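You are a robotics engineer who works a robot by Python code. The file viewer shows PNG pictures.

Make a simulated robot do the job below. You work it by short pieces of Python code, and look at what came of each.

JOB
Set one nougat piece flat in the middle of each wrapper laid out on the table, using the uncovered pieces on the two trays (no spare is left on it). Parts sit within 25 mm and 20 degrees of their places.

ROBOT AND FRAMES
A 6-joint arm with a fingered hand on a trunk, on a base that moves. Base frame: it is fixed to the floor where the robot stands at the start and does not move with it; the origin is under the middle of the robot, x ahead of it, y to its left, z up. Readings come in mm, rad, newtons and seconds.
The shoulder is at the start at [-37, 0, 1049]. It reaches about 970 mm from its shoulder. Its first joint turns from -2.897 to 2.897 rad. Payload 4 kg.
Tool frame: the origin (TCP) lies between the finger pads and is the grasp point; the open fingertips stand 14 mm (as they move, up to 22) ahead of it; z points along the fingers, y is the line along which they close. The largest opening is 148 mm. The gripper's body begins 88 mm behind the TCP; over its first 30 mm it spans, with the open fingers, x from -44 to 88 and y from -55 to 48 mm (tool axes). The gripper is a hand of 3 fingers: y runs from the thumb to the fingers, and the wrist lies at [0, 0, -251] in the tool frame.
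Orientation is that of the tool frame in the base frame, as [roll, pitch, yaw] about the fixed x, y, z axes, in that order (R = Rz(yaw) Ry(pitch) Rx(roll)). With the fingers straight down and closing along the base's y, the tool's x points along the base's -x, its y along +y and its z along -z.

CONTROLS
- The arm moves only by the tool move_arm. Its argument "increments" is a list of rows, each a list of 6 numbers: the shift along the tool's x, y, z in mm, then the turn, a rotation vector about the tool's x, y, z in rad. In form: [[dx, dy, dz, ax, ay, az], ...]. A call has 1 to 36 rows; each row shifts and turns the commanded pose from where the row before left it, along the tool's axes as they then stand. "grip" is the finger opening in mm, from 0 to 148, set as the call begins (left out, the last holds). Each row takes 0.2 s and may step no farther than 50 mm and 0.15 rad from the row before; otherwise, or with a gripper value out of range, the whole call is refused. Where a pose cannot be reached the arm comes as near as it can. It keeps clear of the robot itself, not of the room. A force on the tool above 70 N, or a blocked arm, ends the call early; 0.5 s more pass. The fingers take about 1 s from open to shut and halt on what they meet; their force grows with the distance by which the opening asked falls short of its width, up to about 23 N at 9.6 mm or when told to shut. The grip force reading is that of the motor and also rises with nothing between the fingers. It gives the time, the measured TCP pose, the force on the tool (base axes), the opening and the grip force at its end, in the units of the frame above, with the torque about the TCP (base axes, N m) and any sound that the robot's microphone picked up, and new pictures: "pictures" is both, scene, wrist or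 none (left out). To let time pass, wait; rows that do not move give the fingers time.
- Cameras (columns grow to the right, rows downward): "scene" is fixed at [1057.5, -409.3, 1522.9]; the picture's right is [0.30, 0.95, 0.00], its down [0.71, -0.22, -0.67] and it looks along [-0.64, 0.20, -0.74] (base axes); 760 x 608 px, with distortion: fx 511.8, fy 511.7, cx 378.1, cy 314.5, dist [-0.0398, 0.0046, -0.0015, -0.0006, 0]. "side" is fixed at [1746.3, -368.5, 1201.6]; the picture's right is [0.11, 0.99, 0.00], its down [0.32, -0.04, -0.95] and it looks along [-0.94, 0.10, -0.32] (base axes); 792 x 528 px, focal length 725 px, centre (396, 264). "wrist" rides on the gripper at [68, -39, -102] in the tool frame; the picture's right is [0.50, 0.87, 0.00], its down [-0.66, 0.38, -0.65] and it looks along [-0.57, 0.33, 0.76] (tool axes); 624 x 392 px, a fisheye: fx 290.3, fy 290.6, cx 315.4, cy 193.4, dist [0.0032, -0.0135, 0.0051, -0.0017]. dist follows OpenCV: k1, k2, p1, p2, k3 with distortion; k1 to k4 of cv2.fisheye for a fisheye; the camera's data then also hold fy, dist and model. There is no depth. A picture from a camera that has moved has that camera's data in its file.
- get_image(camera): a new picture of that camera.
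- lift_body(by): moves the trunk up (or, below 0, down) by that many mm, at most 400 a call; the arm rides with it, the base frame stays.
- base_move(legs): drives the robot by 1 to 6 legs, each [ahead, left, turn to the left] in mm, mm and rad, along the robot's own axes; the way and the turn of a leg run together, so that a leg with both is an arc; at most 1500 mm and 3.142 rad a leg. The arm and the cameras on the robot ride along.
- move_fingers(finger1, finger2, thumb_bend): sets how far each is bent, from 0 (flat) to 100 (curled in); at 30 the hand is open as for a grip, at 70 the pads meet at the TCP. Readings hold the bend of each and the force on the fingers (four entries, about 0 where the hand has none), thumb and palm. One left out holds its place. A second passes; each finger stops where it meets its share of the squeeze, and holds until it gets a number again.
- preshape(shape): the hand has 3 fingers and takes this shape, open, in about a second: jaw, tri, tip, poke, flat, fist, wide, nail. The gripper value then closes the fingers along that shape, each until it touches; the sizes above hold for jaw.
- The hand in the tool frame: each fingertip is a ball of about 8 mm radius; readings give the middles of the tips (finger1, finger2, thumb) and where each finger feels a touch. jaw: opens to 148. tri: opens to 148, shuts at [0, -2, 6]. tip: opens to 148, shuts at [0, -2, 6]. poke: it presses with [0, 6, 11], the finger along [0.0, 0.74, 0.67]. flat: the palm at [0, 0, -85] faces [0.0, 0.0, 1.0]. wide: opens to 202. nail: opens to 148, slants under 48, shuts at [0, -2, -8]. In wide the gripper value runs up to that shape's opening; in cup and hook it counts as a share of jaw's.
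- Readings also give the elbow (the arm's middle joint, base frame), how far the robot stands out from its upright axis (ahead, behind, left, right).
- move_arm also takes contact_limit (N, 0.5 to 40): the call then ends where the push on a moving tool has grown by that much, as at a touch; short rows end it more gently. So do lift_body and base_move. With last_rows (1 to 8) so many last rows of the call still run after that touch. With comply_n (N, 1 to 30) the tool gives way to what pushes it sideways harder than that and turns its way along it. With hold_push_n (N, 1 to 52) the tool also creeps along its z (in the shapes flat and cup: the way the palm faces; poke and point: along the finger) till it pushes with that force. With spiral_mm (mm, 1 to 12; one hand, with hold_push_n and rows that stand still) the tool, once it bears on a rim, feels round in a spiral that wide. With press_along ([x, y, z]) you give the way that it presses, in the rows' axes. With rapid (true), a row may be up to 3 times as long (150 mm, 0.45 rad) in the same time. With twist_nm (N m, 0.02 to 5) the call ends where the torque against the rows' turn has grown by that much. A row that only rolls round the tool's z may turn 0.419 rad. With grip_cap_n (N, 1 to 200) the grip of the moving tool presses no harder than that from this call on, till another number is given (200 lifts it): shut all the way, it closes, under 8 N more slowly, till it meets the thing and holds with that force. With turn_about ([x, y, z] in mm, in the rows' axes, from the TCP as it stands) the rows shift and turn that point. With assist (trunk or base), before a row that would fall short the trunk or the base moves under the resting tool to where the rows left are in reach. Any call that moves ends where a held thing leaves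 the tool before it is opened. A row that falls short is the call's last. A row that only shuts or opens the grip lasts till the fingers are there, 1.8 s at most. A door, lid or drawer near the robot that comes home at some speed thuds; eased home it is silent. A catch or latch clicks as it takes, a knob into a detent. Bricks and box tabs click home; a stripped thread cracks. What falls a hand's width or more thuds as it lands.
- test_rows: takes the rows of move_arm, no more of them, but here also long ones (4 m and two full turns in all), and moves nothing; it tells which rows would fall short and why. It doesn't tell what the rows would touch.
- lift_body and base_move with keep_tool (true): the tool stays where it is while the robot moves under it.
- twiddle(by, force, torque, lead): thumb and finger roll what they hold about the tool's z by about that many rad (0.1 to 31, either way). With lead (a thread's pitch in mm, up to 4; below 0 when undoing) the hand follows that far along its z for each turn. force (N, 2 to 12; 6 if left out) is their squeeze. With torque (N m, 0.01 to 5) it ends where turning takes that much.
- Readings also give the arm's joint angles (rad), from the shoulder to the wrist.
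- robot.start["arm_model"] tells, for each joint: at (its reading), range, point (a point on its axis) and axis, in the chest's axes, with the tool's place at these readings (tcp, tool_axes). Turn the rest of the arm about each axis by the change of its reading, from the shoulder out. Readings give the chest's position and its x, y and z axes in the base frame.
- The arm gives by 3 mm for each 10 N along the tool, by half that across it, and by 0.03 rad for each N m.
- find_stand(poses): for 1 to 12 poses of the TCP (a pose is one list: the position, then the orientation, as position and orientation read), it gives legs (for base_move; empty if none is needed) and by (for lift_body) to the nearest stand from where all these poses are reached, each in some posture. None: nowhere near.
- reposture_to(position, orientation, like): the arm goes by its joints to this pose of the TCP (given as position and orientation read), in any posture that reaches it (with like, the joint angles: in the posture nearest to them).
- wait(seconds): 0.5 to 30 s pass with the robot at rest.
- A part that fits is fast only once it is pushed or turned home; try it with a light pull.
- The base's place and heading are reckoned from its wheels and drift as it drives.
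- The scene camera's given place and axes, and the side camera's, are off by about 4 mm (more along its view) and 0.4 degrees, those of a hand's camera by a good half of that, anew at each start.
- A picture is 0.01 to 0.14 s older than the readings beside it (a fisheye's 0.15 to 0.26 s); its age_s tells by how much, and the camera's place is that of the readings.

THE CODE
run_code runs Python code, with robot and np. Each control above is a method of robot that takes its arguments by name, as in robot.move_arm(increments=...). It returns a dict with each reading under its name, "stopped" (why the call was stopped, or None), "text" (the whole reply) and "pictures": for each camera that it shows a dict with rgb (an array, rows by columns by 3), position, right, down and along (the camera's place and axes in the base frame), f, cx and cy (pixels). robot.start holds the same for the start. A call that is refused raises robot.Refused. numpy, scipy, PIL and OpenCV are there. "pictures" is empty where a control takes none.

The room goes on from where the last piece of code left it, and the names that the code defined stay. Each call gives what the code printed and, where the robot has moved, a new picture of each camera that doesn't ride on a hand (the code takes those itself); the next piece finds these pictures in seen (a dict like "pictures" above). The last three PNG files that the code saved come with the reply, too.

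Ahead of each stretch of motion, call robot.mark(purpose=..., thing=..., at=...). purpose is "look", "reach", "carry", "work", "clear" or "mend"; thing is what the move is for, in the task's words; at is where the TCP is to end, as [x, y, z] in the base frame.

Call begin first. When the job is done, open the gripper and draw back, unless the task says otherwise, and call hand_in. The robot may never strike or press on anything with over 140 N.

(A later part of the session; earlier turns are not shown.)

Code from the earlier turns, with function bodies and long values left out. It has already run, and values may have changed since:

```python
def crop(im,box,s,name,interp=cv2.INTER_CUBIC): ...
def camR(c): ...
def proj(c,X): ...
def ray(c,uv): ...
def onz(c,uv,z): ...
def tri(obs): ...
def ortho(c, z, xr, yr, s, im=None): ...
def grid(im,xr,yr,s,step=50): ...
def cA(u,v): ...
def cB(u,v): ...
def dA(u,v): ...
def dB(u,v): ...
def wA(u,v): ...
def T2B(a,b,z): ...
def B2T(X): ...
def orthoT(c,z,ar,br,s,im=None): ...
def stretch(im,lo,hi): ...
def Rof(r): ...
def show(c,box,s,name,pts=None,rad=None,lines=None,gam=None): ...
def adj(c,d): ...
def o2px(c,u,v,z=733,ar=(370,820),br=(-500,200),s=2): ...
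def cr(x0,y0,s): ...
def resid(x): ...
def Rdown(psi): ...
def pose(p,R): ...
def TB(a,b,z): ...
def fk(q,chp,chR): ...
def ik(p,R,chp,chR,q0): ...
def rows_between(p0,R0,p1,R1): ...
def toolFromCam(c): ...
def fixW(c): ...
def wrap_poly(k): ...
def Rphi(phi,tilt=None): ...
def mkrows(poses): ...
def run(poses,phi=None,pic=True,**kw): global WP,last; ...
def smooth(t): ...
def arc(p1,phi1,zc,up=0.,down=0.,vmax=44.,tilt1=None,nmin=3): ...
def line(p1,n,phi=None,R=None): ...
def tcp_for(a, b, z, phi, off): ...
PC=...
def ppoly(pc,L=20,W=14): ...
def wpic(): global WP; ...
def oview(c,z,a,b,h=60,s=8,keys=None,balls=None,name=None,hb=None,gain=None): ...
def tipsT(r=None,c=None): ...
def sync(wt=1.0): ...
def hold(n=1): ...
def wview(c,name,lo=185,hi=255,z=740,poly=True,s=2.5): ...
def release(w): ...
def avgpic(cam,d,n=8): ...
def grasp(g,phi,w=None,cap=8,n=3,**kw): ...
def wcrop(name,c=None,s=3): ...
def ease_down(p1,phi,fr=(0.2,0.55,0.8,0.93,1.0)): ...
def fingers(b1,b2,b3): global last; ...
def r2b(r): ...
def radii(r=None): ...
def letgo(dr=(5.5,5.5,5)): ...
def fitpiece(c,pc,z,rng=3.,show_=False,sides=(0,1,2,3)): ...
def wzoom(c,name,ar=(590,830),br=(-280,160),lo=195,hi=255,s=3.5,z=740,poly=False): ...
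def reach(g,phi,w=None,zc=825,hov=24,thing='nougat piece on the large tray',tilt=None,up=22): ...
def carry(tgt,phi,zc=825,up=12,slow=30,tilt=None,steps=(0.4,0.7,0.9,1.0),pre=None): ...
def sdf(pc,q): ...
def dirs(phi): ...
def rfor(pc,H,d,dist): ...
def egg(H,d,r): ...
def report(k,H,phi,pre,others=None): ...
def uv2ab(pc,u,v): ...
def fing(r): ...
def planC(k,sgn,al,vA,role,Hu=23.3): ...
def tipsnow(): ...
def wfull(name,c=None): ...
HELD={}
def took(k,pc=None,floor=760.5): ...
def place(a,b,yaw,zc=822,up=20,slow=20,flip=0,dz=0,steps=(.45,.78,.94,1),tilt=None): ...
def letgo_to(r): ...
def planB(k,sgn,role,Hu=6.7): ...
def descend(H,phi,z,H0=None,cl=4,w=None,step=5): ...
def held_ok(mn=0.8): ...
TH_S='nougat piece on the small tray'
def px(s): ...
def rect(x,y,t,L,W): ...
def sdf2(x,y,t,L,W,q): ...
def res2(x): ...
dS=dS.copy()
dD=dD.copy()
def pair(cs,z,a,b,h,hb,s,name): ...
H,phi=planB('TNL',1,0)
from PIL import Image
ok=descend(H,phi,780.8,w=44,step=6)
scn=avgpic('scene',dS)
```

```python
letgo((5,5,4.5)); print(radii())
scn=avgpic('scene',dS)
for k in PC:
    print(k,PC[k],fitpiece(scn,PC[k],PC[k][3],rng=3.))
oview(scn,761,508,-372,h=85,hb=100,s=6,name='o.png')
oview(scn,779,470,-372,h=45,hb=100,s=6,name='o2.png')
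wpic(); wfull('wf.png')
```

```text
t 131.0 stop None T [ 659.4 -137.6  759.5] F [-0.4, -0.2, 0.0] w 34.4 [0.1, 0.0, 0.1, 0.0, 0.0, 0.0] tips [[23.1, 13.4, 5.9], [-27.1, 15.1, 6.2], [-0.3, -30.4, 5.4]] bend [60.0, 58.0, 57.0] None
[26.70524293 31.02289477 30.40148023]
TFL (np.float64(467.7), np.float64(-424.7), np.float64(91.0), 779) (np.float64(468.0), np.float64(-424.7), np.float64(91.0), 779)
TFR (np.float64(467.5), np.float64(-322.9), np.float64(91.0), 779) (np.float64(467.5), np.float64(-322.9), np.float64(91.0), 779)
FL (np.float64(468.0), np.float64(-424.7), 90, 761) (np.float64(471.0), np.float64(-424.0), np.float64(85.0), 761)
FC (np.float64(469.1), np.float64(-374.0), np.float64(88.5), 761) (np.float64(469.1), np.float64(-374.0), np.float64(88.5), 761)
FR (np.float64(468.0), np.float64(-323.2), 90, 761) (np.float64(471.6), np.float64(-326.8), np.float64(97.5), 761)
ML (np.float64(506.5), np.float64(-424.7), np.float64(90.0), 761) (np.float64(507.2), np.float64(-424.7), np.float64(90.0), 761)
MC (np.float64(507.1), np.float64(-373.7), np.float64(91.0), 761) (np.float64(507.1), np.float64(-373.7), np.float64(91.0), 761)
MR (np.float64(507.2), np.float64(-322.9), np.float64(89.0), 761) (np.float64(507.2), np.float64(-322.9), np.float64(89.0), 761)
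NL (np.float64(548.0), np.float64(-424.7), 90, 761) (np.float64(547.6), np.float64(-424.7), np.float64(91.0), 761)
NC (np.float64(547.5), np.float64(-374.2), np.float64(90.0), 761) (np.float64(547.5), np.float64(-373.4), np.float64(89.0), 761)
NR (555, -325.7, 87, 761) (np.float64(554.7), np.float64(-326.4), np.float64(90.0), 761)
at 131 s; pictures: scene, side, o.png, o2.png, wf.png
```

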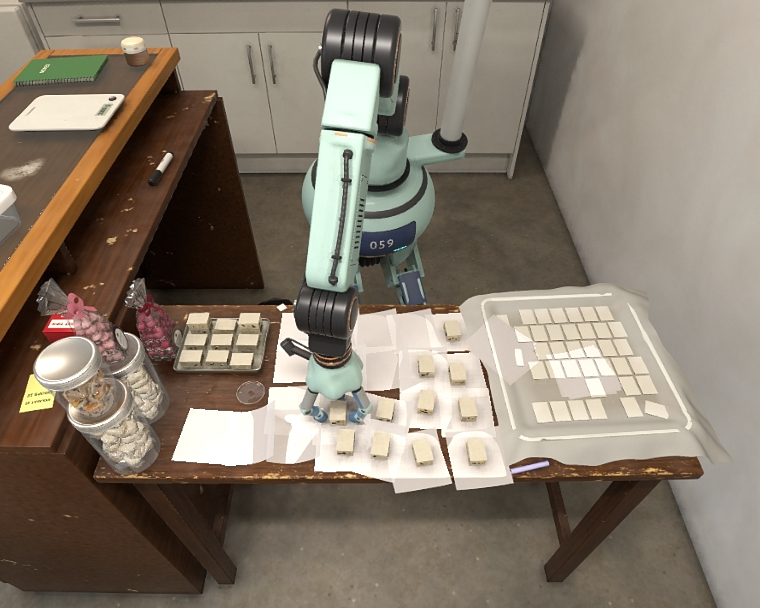

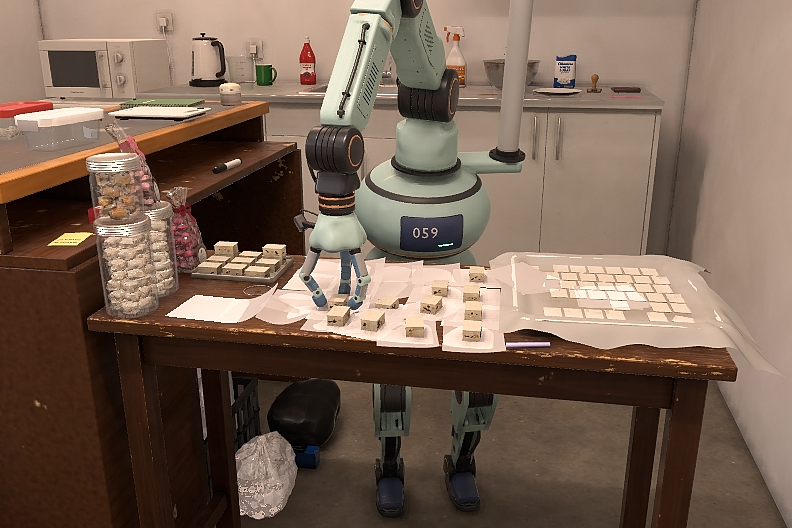

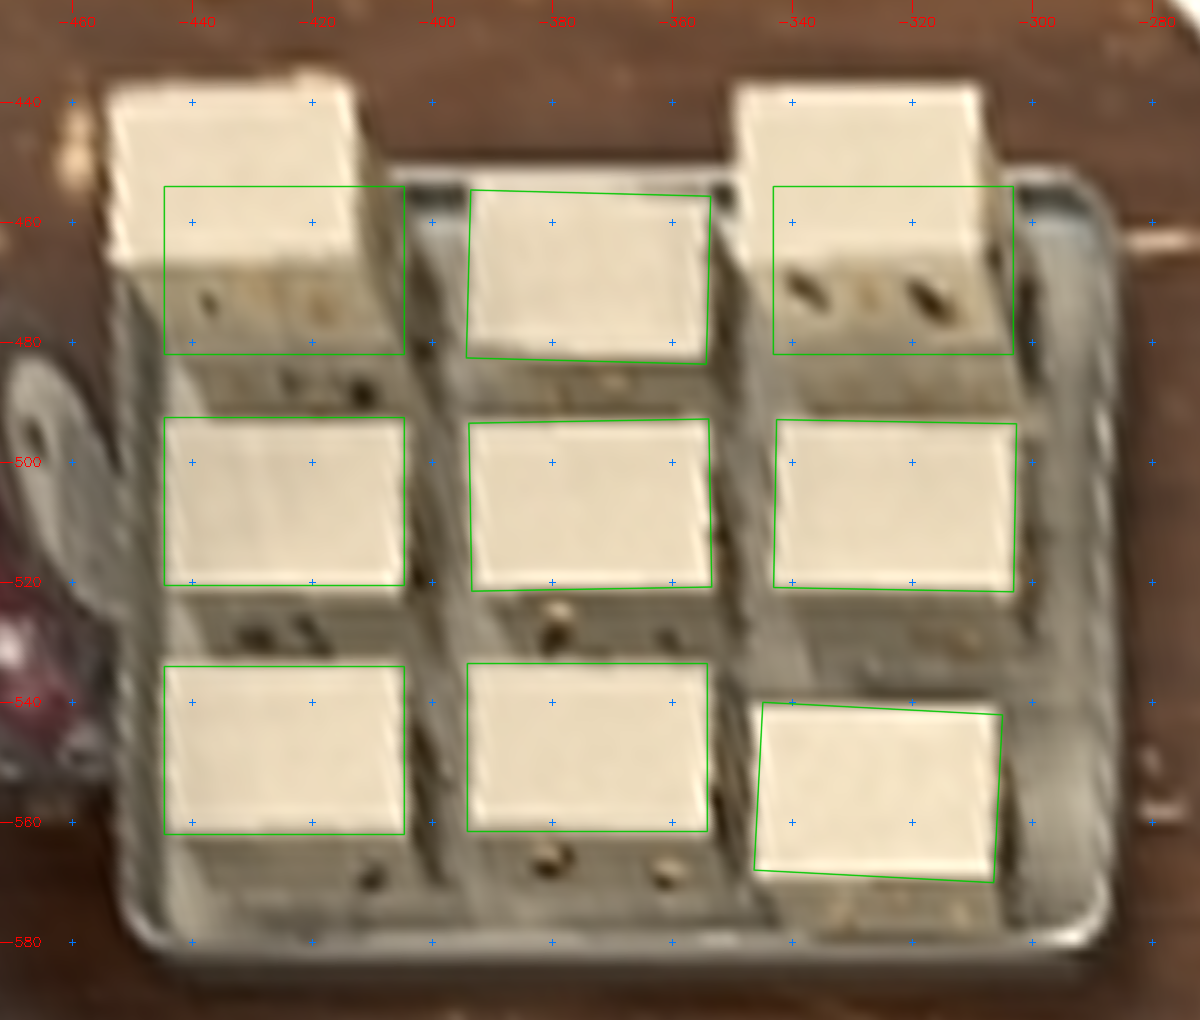

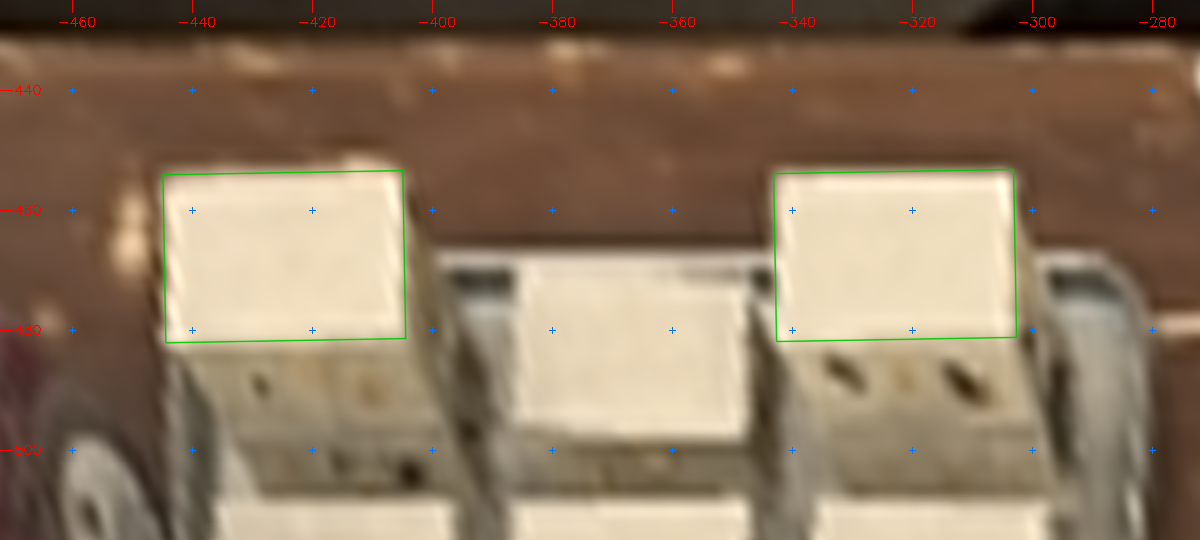

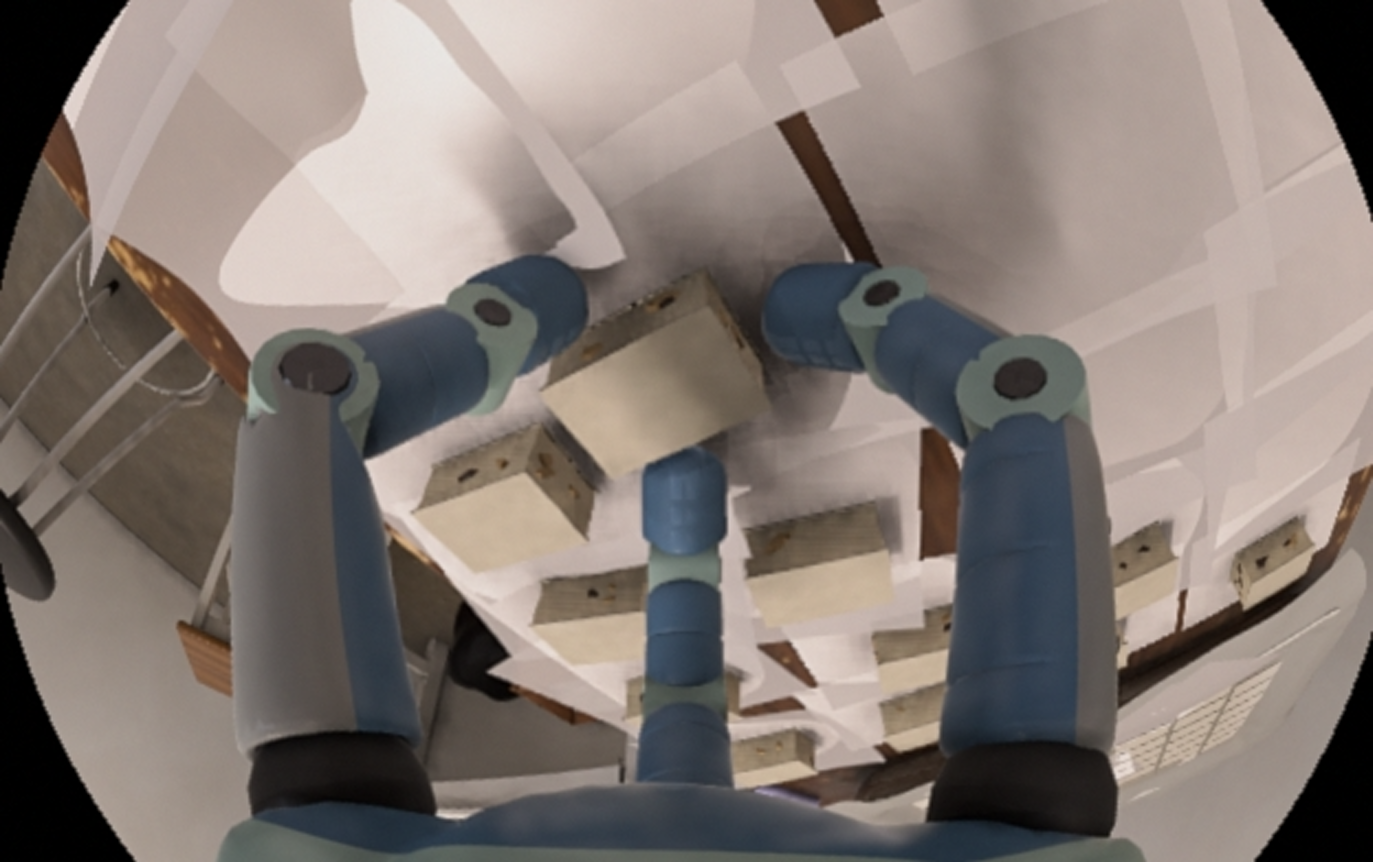

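```python
sd=avgpic('side',dD)
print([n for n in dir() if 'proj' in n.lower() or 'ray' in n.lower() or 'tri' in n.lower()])
crop(scn['rgb'],(110,260,290,390),7,'c1.png'); crop(sd['rgb'],(140,170,310,300),7,'c2.png')
```

```text
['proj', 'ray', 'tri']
at 131 s; pictures: c1.png, c2.png
```

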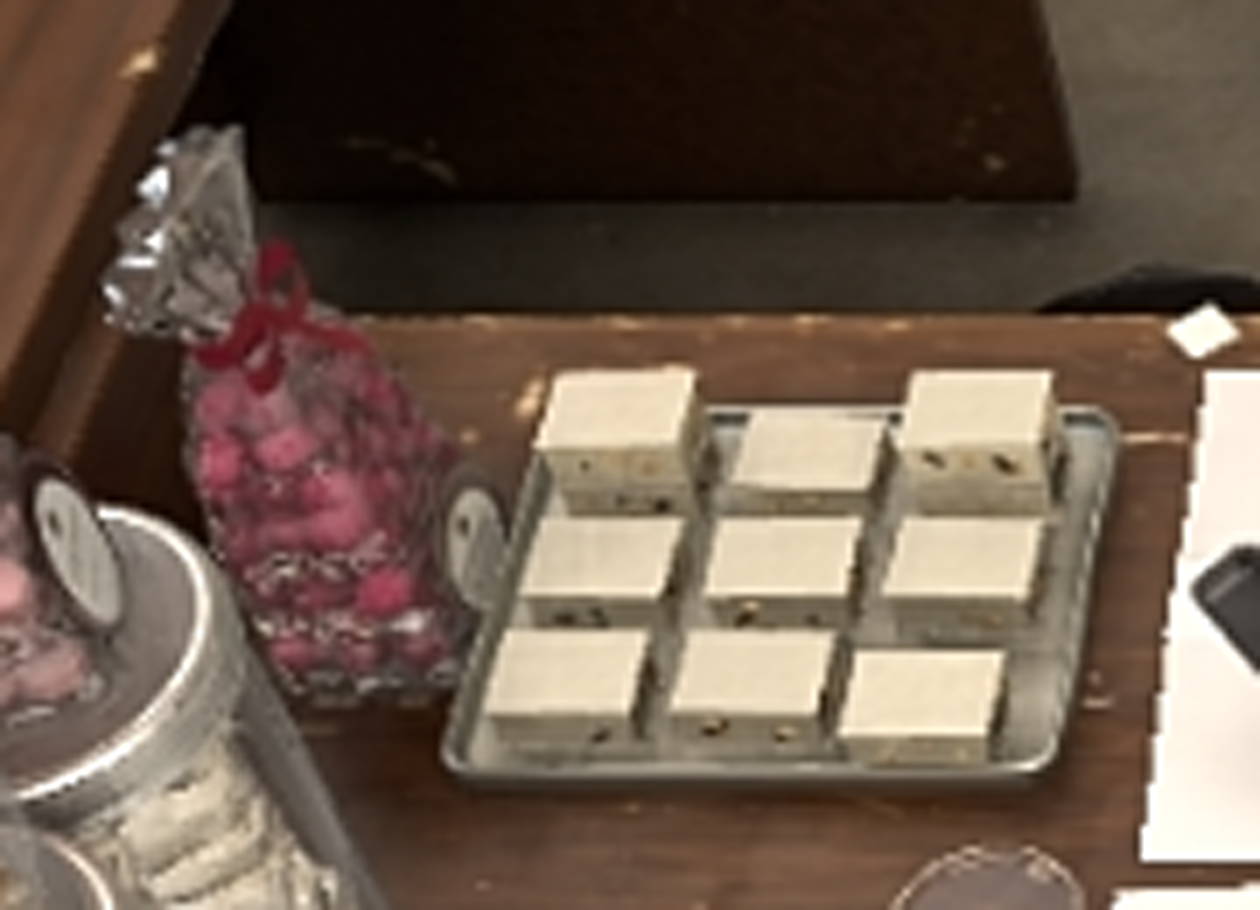

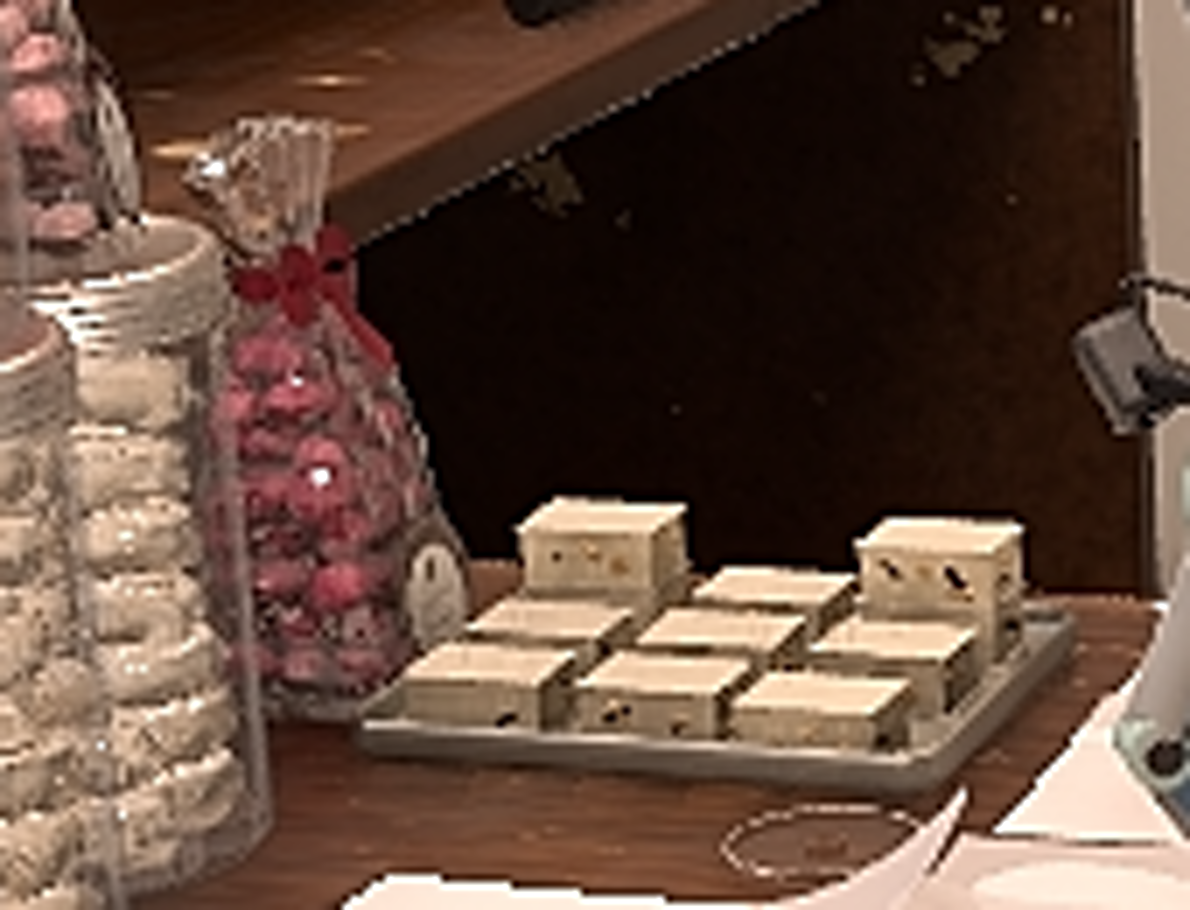

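```python
PC['NR']=(554.9,-326.2,88.5,761); PC['NL']=(547.8,-424.7,90.5,761); PC['ML']=(507.0,-424.7,90,761); PC['NC']=(547.5,-373.8,89.5,761)
H,phi=planB('TFL',1,0); print(H,phi)
reach(TB(*H,780.8),phi,zc=822,up=24,thing=TH_S)
print(radii())
oview(fixW(WP),779,*PC['TFL'][:2],h=60,s=7,balls=tipsT(c=WP),name='o.png')
scn=avgpic('scene',dS); wview(scn,'w.png',lo=150); wfull('wf.png')
```

```text
[ 467.58306888 -418.00102044] -59.0
t 134.3 stop None T [ 468.4 -417.8  805.8] err [0.8 0.2 1. ] rot [ 4.  0. -0.] F [-0.3, -0.2, 0.5] w 34.3 ff 0.1 [0.0, 0.0, 0.0, 0.1, 0.1, 0.1]
   tips [[23.1, 13.4, 5.9], [-27.1, 15.1, 6.2], [-0.3, -30.4, 5.4]] bend [60.0, 58.0, 57.0] q [1.093, 0.597, 0.0, 1.841, 0.269, 0.642, -1.539] {}
[26.70524293 31.02289477 30.40148023]
at 134 s; pictures: scene, side, o.png, w.png, wf.png
```

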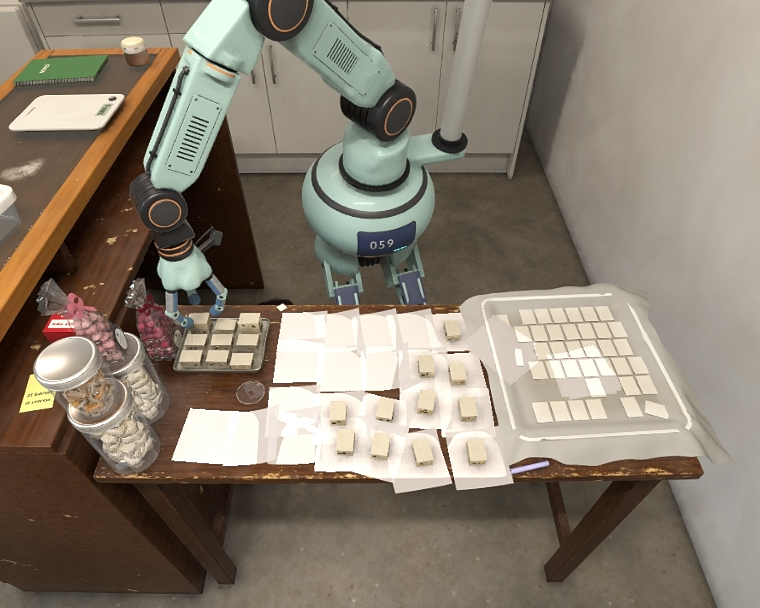

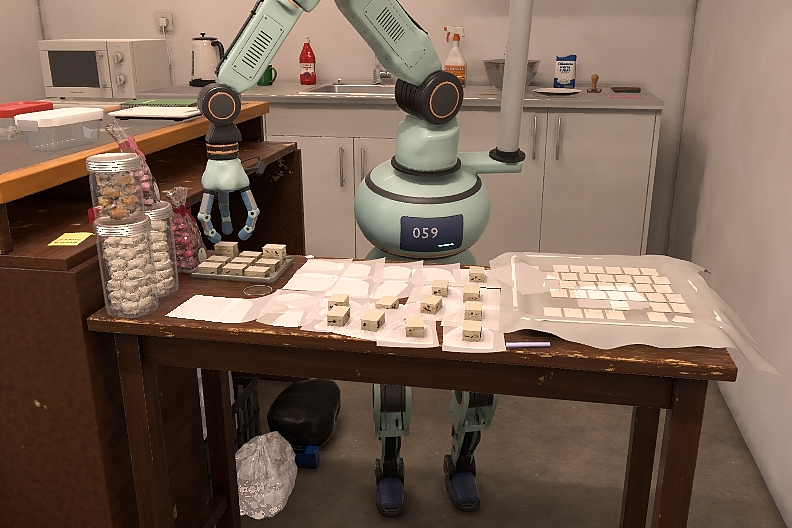

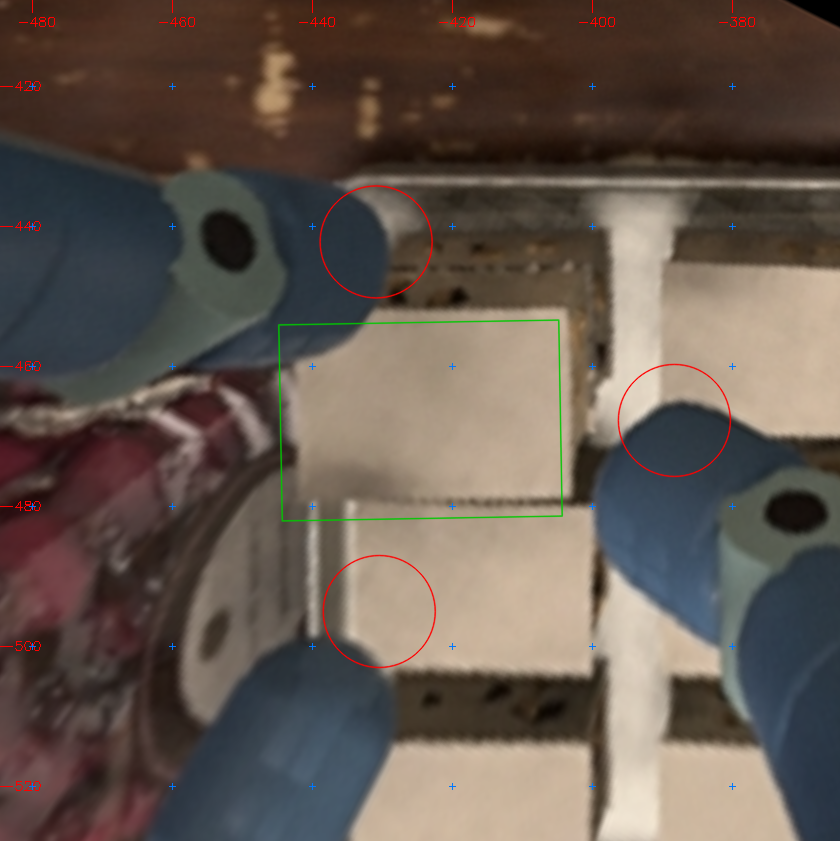

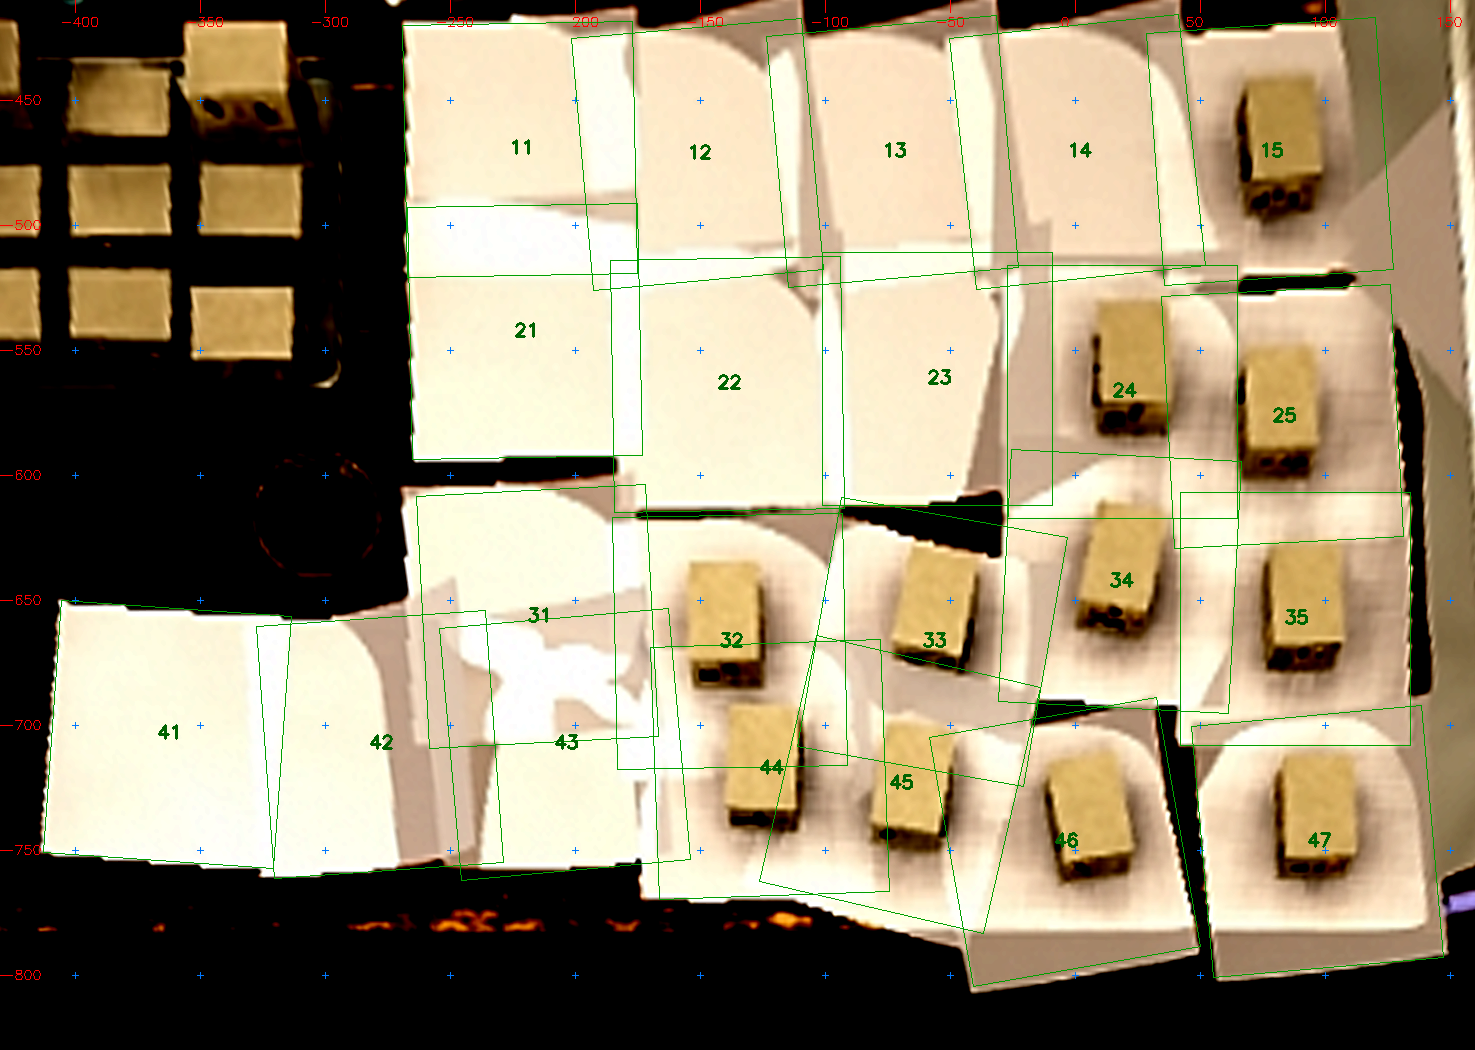

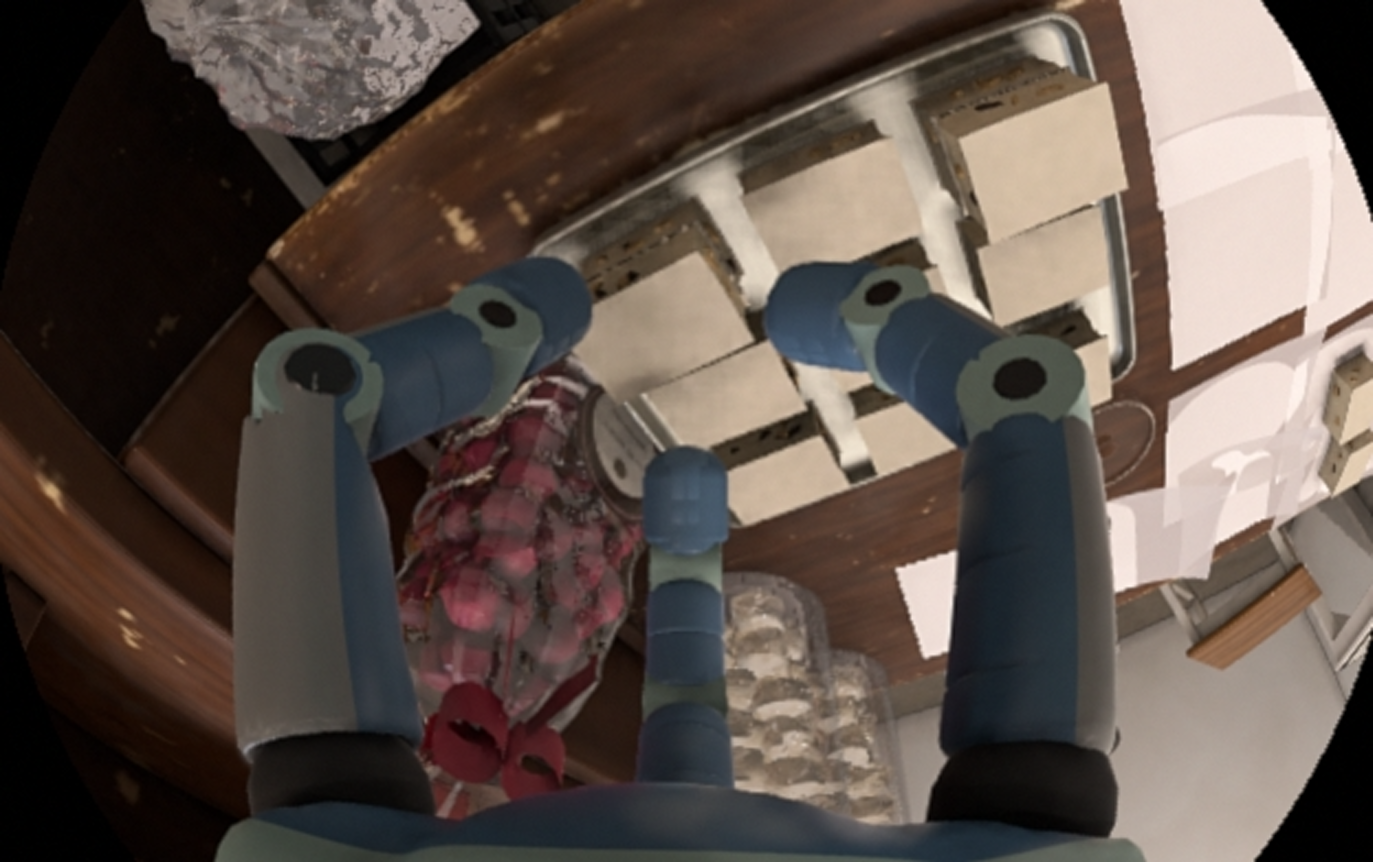

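```python
H=H+np.array([-1.5,0.8])
ok=descend(H,phi,780.6,step=6)
if ok:
    fingers(*r2b([18.6,21.3,21.3])); print(radii(), held_ok())
    wpic(); oview(fixW(WP),779,*PC['TFL'][:2],h=50,s=8,balls=tipsT(c=WP),name='o.png')
```

```text
t 135.7 stop None T [ 466.8 -417.9  780.5] err [ 0.7 -0.7 -0.1] rot [2. 2. 2.] F [-0.5, -1.1, 0.7] w 34.3 ff 0.0 [0.0, 0.0, 0.1, 0.0, 0.0, 0.0]
   tips [[23.1, 13.4, 5.9], [-27.1, 15.1, 6.2], [-0.3, -30.4, 5.4]] bend [60.0, 58.0, 57.0] q [1.086, 0.646, 0.0, 1.841, 0.286, 0.593, -1.559] {}
   r [26.7 31.  30.4] cam [ 467.  -415.8  780.7]
t 137.0 stop None T [ 466.6 -417.8  780.7] F [0.4, -0.3, -0.2] w 21.9 [2.2, 3.7, 0.1, 0.0, 3.7, 0.0] tips [[16.9, 9.2, 6.3], [-19.9, 12.2, 5.7], [-0.2, -22.8, 6.0]] bend [63.0, 62.0, 62.0] [[11.0, 7.1, 6.9], [-16.7, 7.1, 5.6], [-3.1, -18.5, 6.2]]
[19.2418814  23.34202219 22.80087718] True
at 137 s; pictures: scene, side, o.png
```

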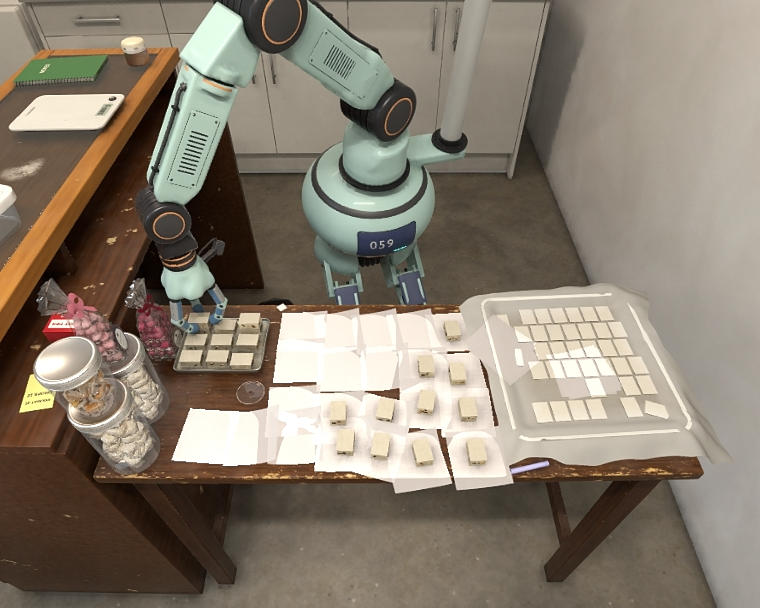

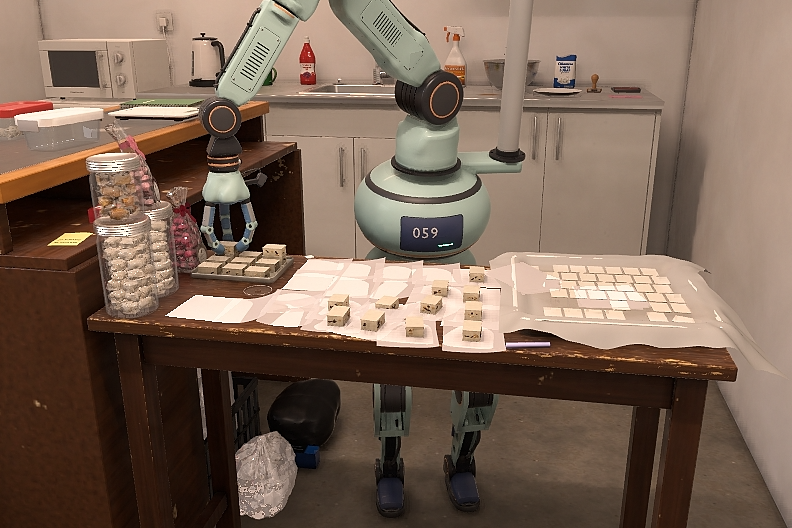

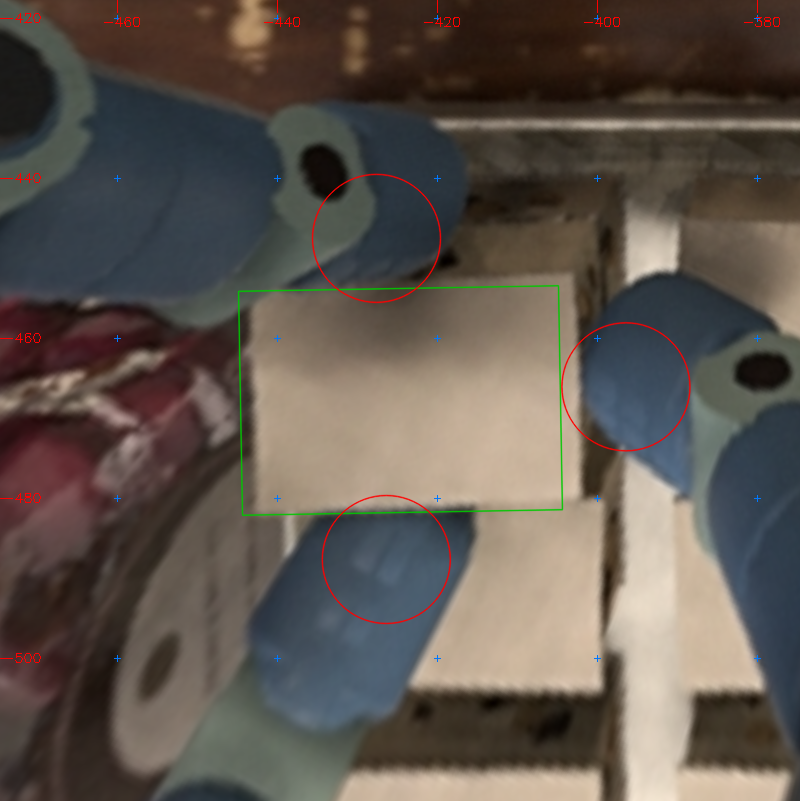

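```python
took('TFL',pc=(466.8,-423.6,91,779),floor=761); HELD['dphi']+=180
place(708.5,-205,4,zc=815,up=14,slow=24,dz=0.3)
print(radii(),held_ok())
scn=avgpic('scene',dS); oview(scn,758,700,-205,h=70,s=6,keys=[],name='o.png'); wfull('wf.png')
```

```text
{'off': array([-5.86168812, -3.20455855]), 'dphi': np.float64(-150.0), 'h': np.float64(19.775003479053225)}
t 141.2 stop None T [ 702.3 -205.   760.2] err [0.4 0.6 0.5] rot [ 3. -0.  2.] F [0.3, -0.8, 1.0] w 21.1 ff 6.0 [2.5, 3.9, 0.0, 0.1, 4.2, 0.0]
   tips [[16.1, 10.8, 6.6], [-19.9, 12.2, 5.7], [-0.2, -22.8, 6.0]] bend [64.0, 62.0, 62.0] q [0.534, 0.819, 0.0, 1.379, 0.131, 0.792, -2.48] {'touch': [[11.4, 6.3, 7.2], [-16.7, 6.7, 4.9], [-2.7, -17.6, 6.8]]}
[19.38685121 23.34202219 22.80087718] True
at 141 s; pictures: scene, side, o.png, wf.png
```

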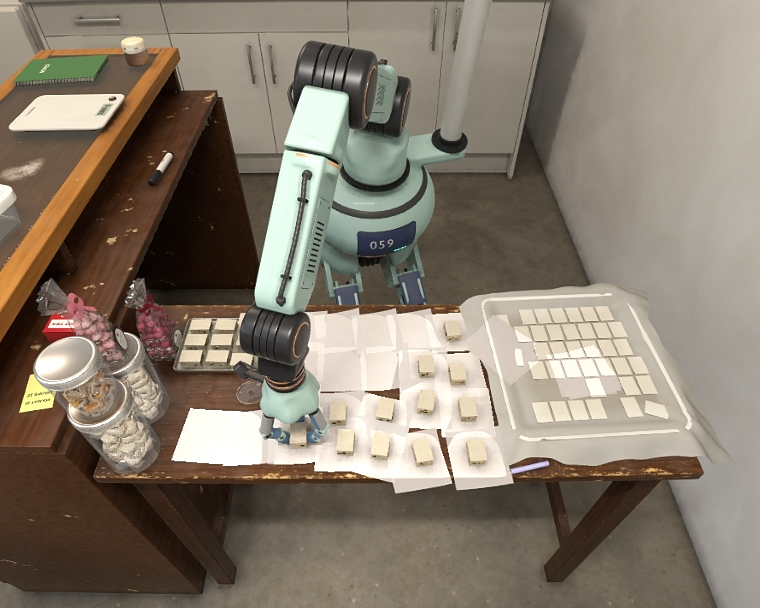

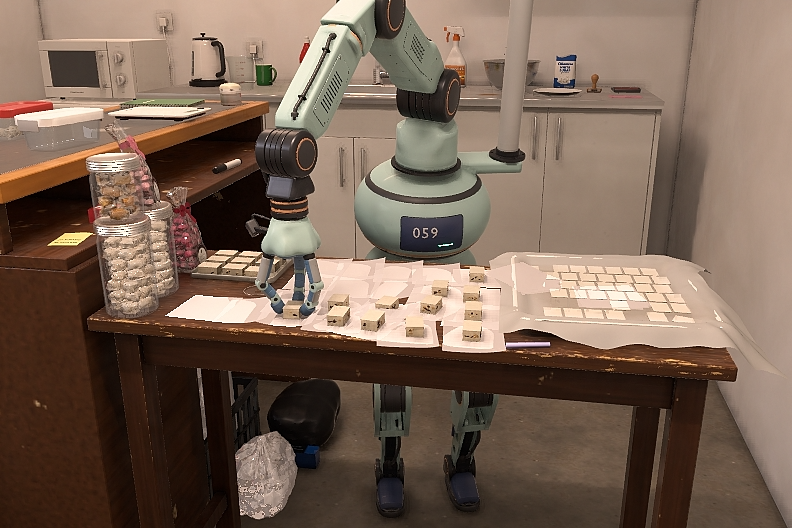

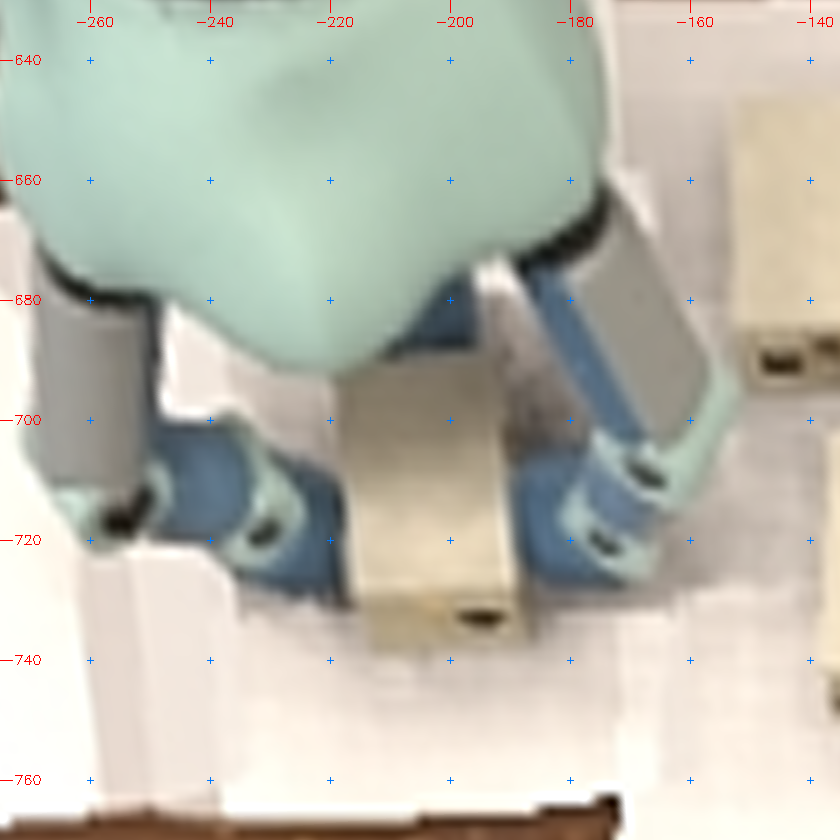

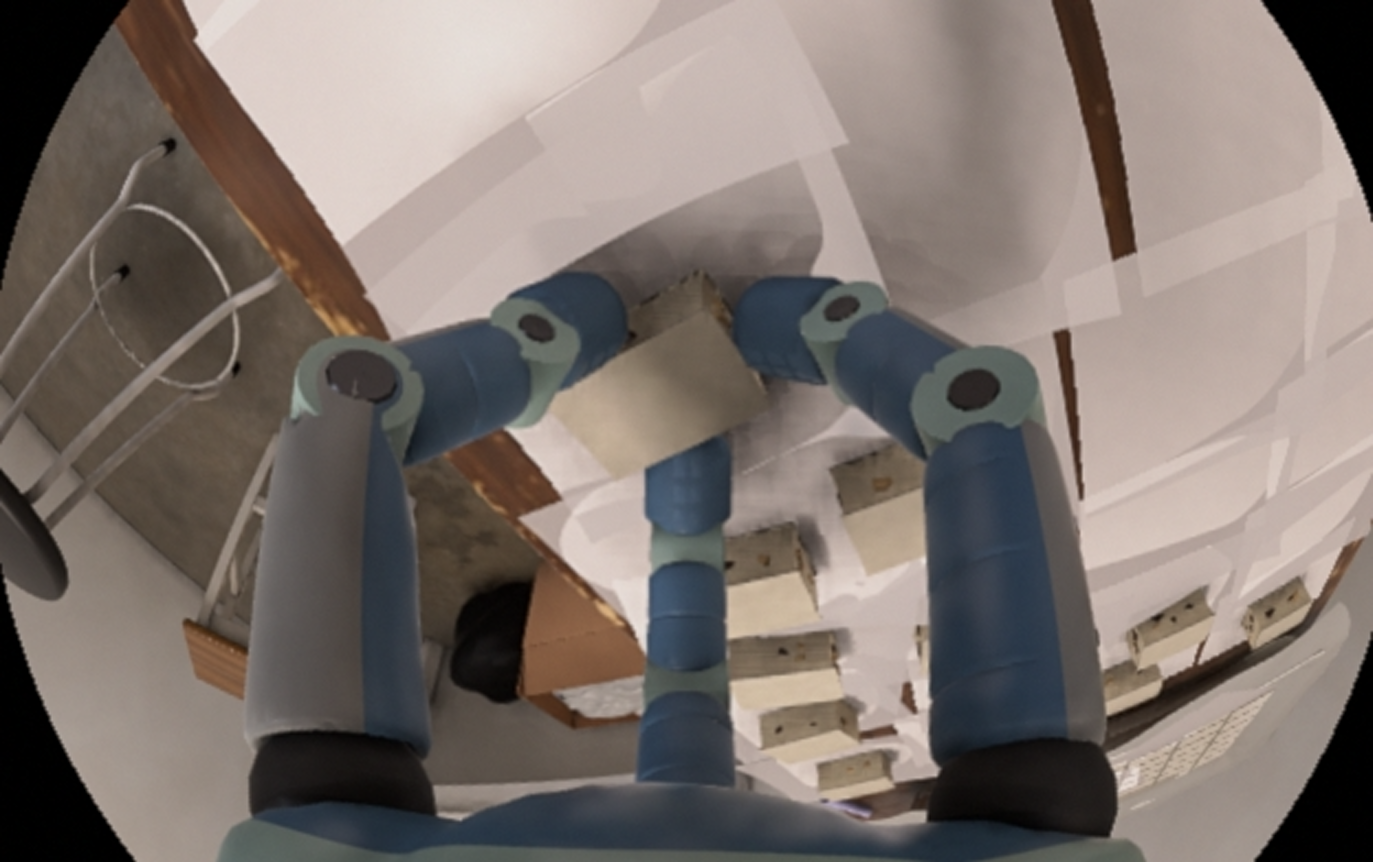

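```python
letgo((6,6,3.8)); print(radii())
wpic(); wfull('wf0.png')
H,phi=planB('TFR',1,0); print(H,phi)
reach(TB(*H,780.8),phi,zc=822,up=24,thing=TH_S)
print(radii())
oview(fixW(WP),779,*PC['TFR'][:2],h=60,s=7,balls=tipsT(c=WP),name='o.png')
scn=avgpic('scene',dS); wview(scn,'w.png',lo=150)
```

```text
t 142.1 stop None T [ 702.3 -205.   760.2] F [0.3, -0.1, 0.0] w 33.0 [0.0, 0.0, 0.0, 0.0, 0.0, 0.0] tips [[23.3, 13.3, 6.5], [-25.7, 15.0, 5.6], [0.1, -29.1, 6.3]] bend [60.0, 58.0, 59.0] None
[26.82871596 29.75718401 29.10017182]
[ 467.38306888 -316.20102044] -59.0
t 145.8 stop None T [ 468.4 -314.7  805.8] err [1.  1.5 1. ] rot [-1. -2. -1.] F [0.0, -0.6, 0.0] w 33.3 ff 0.1 [0.0, 0.0, 0.0, 0.0, 0.0, 0.1]
   tips [[23.3, 13.3, 6.5], [-25.7, 15.0, 5.6], [0.1, -29.1, 6.3]] bend [60.0, 58.0, 59.0] q [0.927, 0.463, 0.0, 2.079, 0.302, 0.51, -1.417] {}
[26.82871596 29.75718401 29.10017182]
at 146 s; pictures: scene, side, wf0.png, o.png, w.png
```

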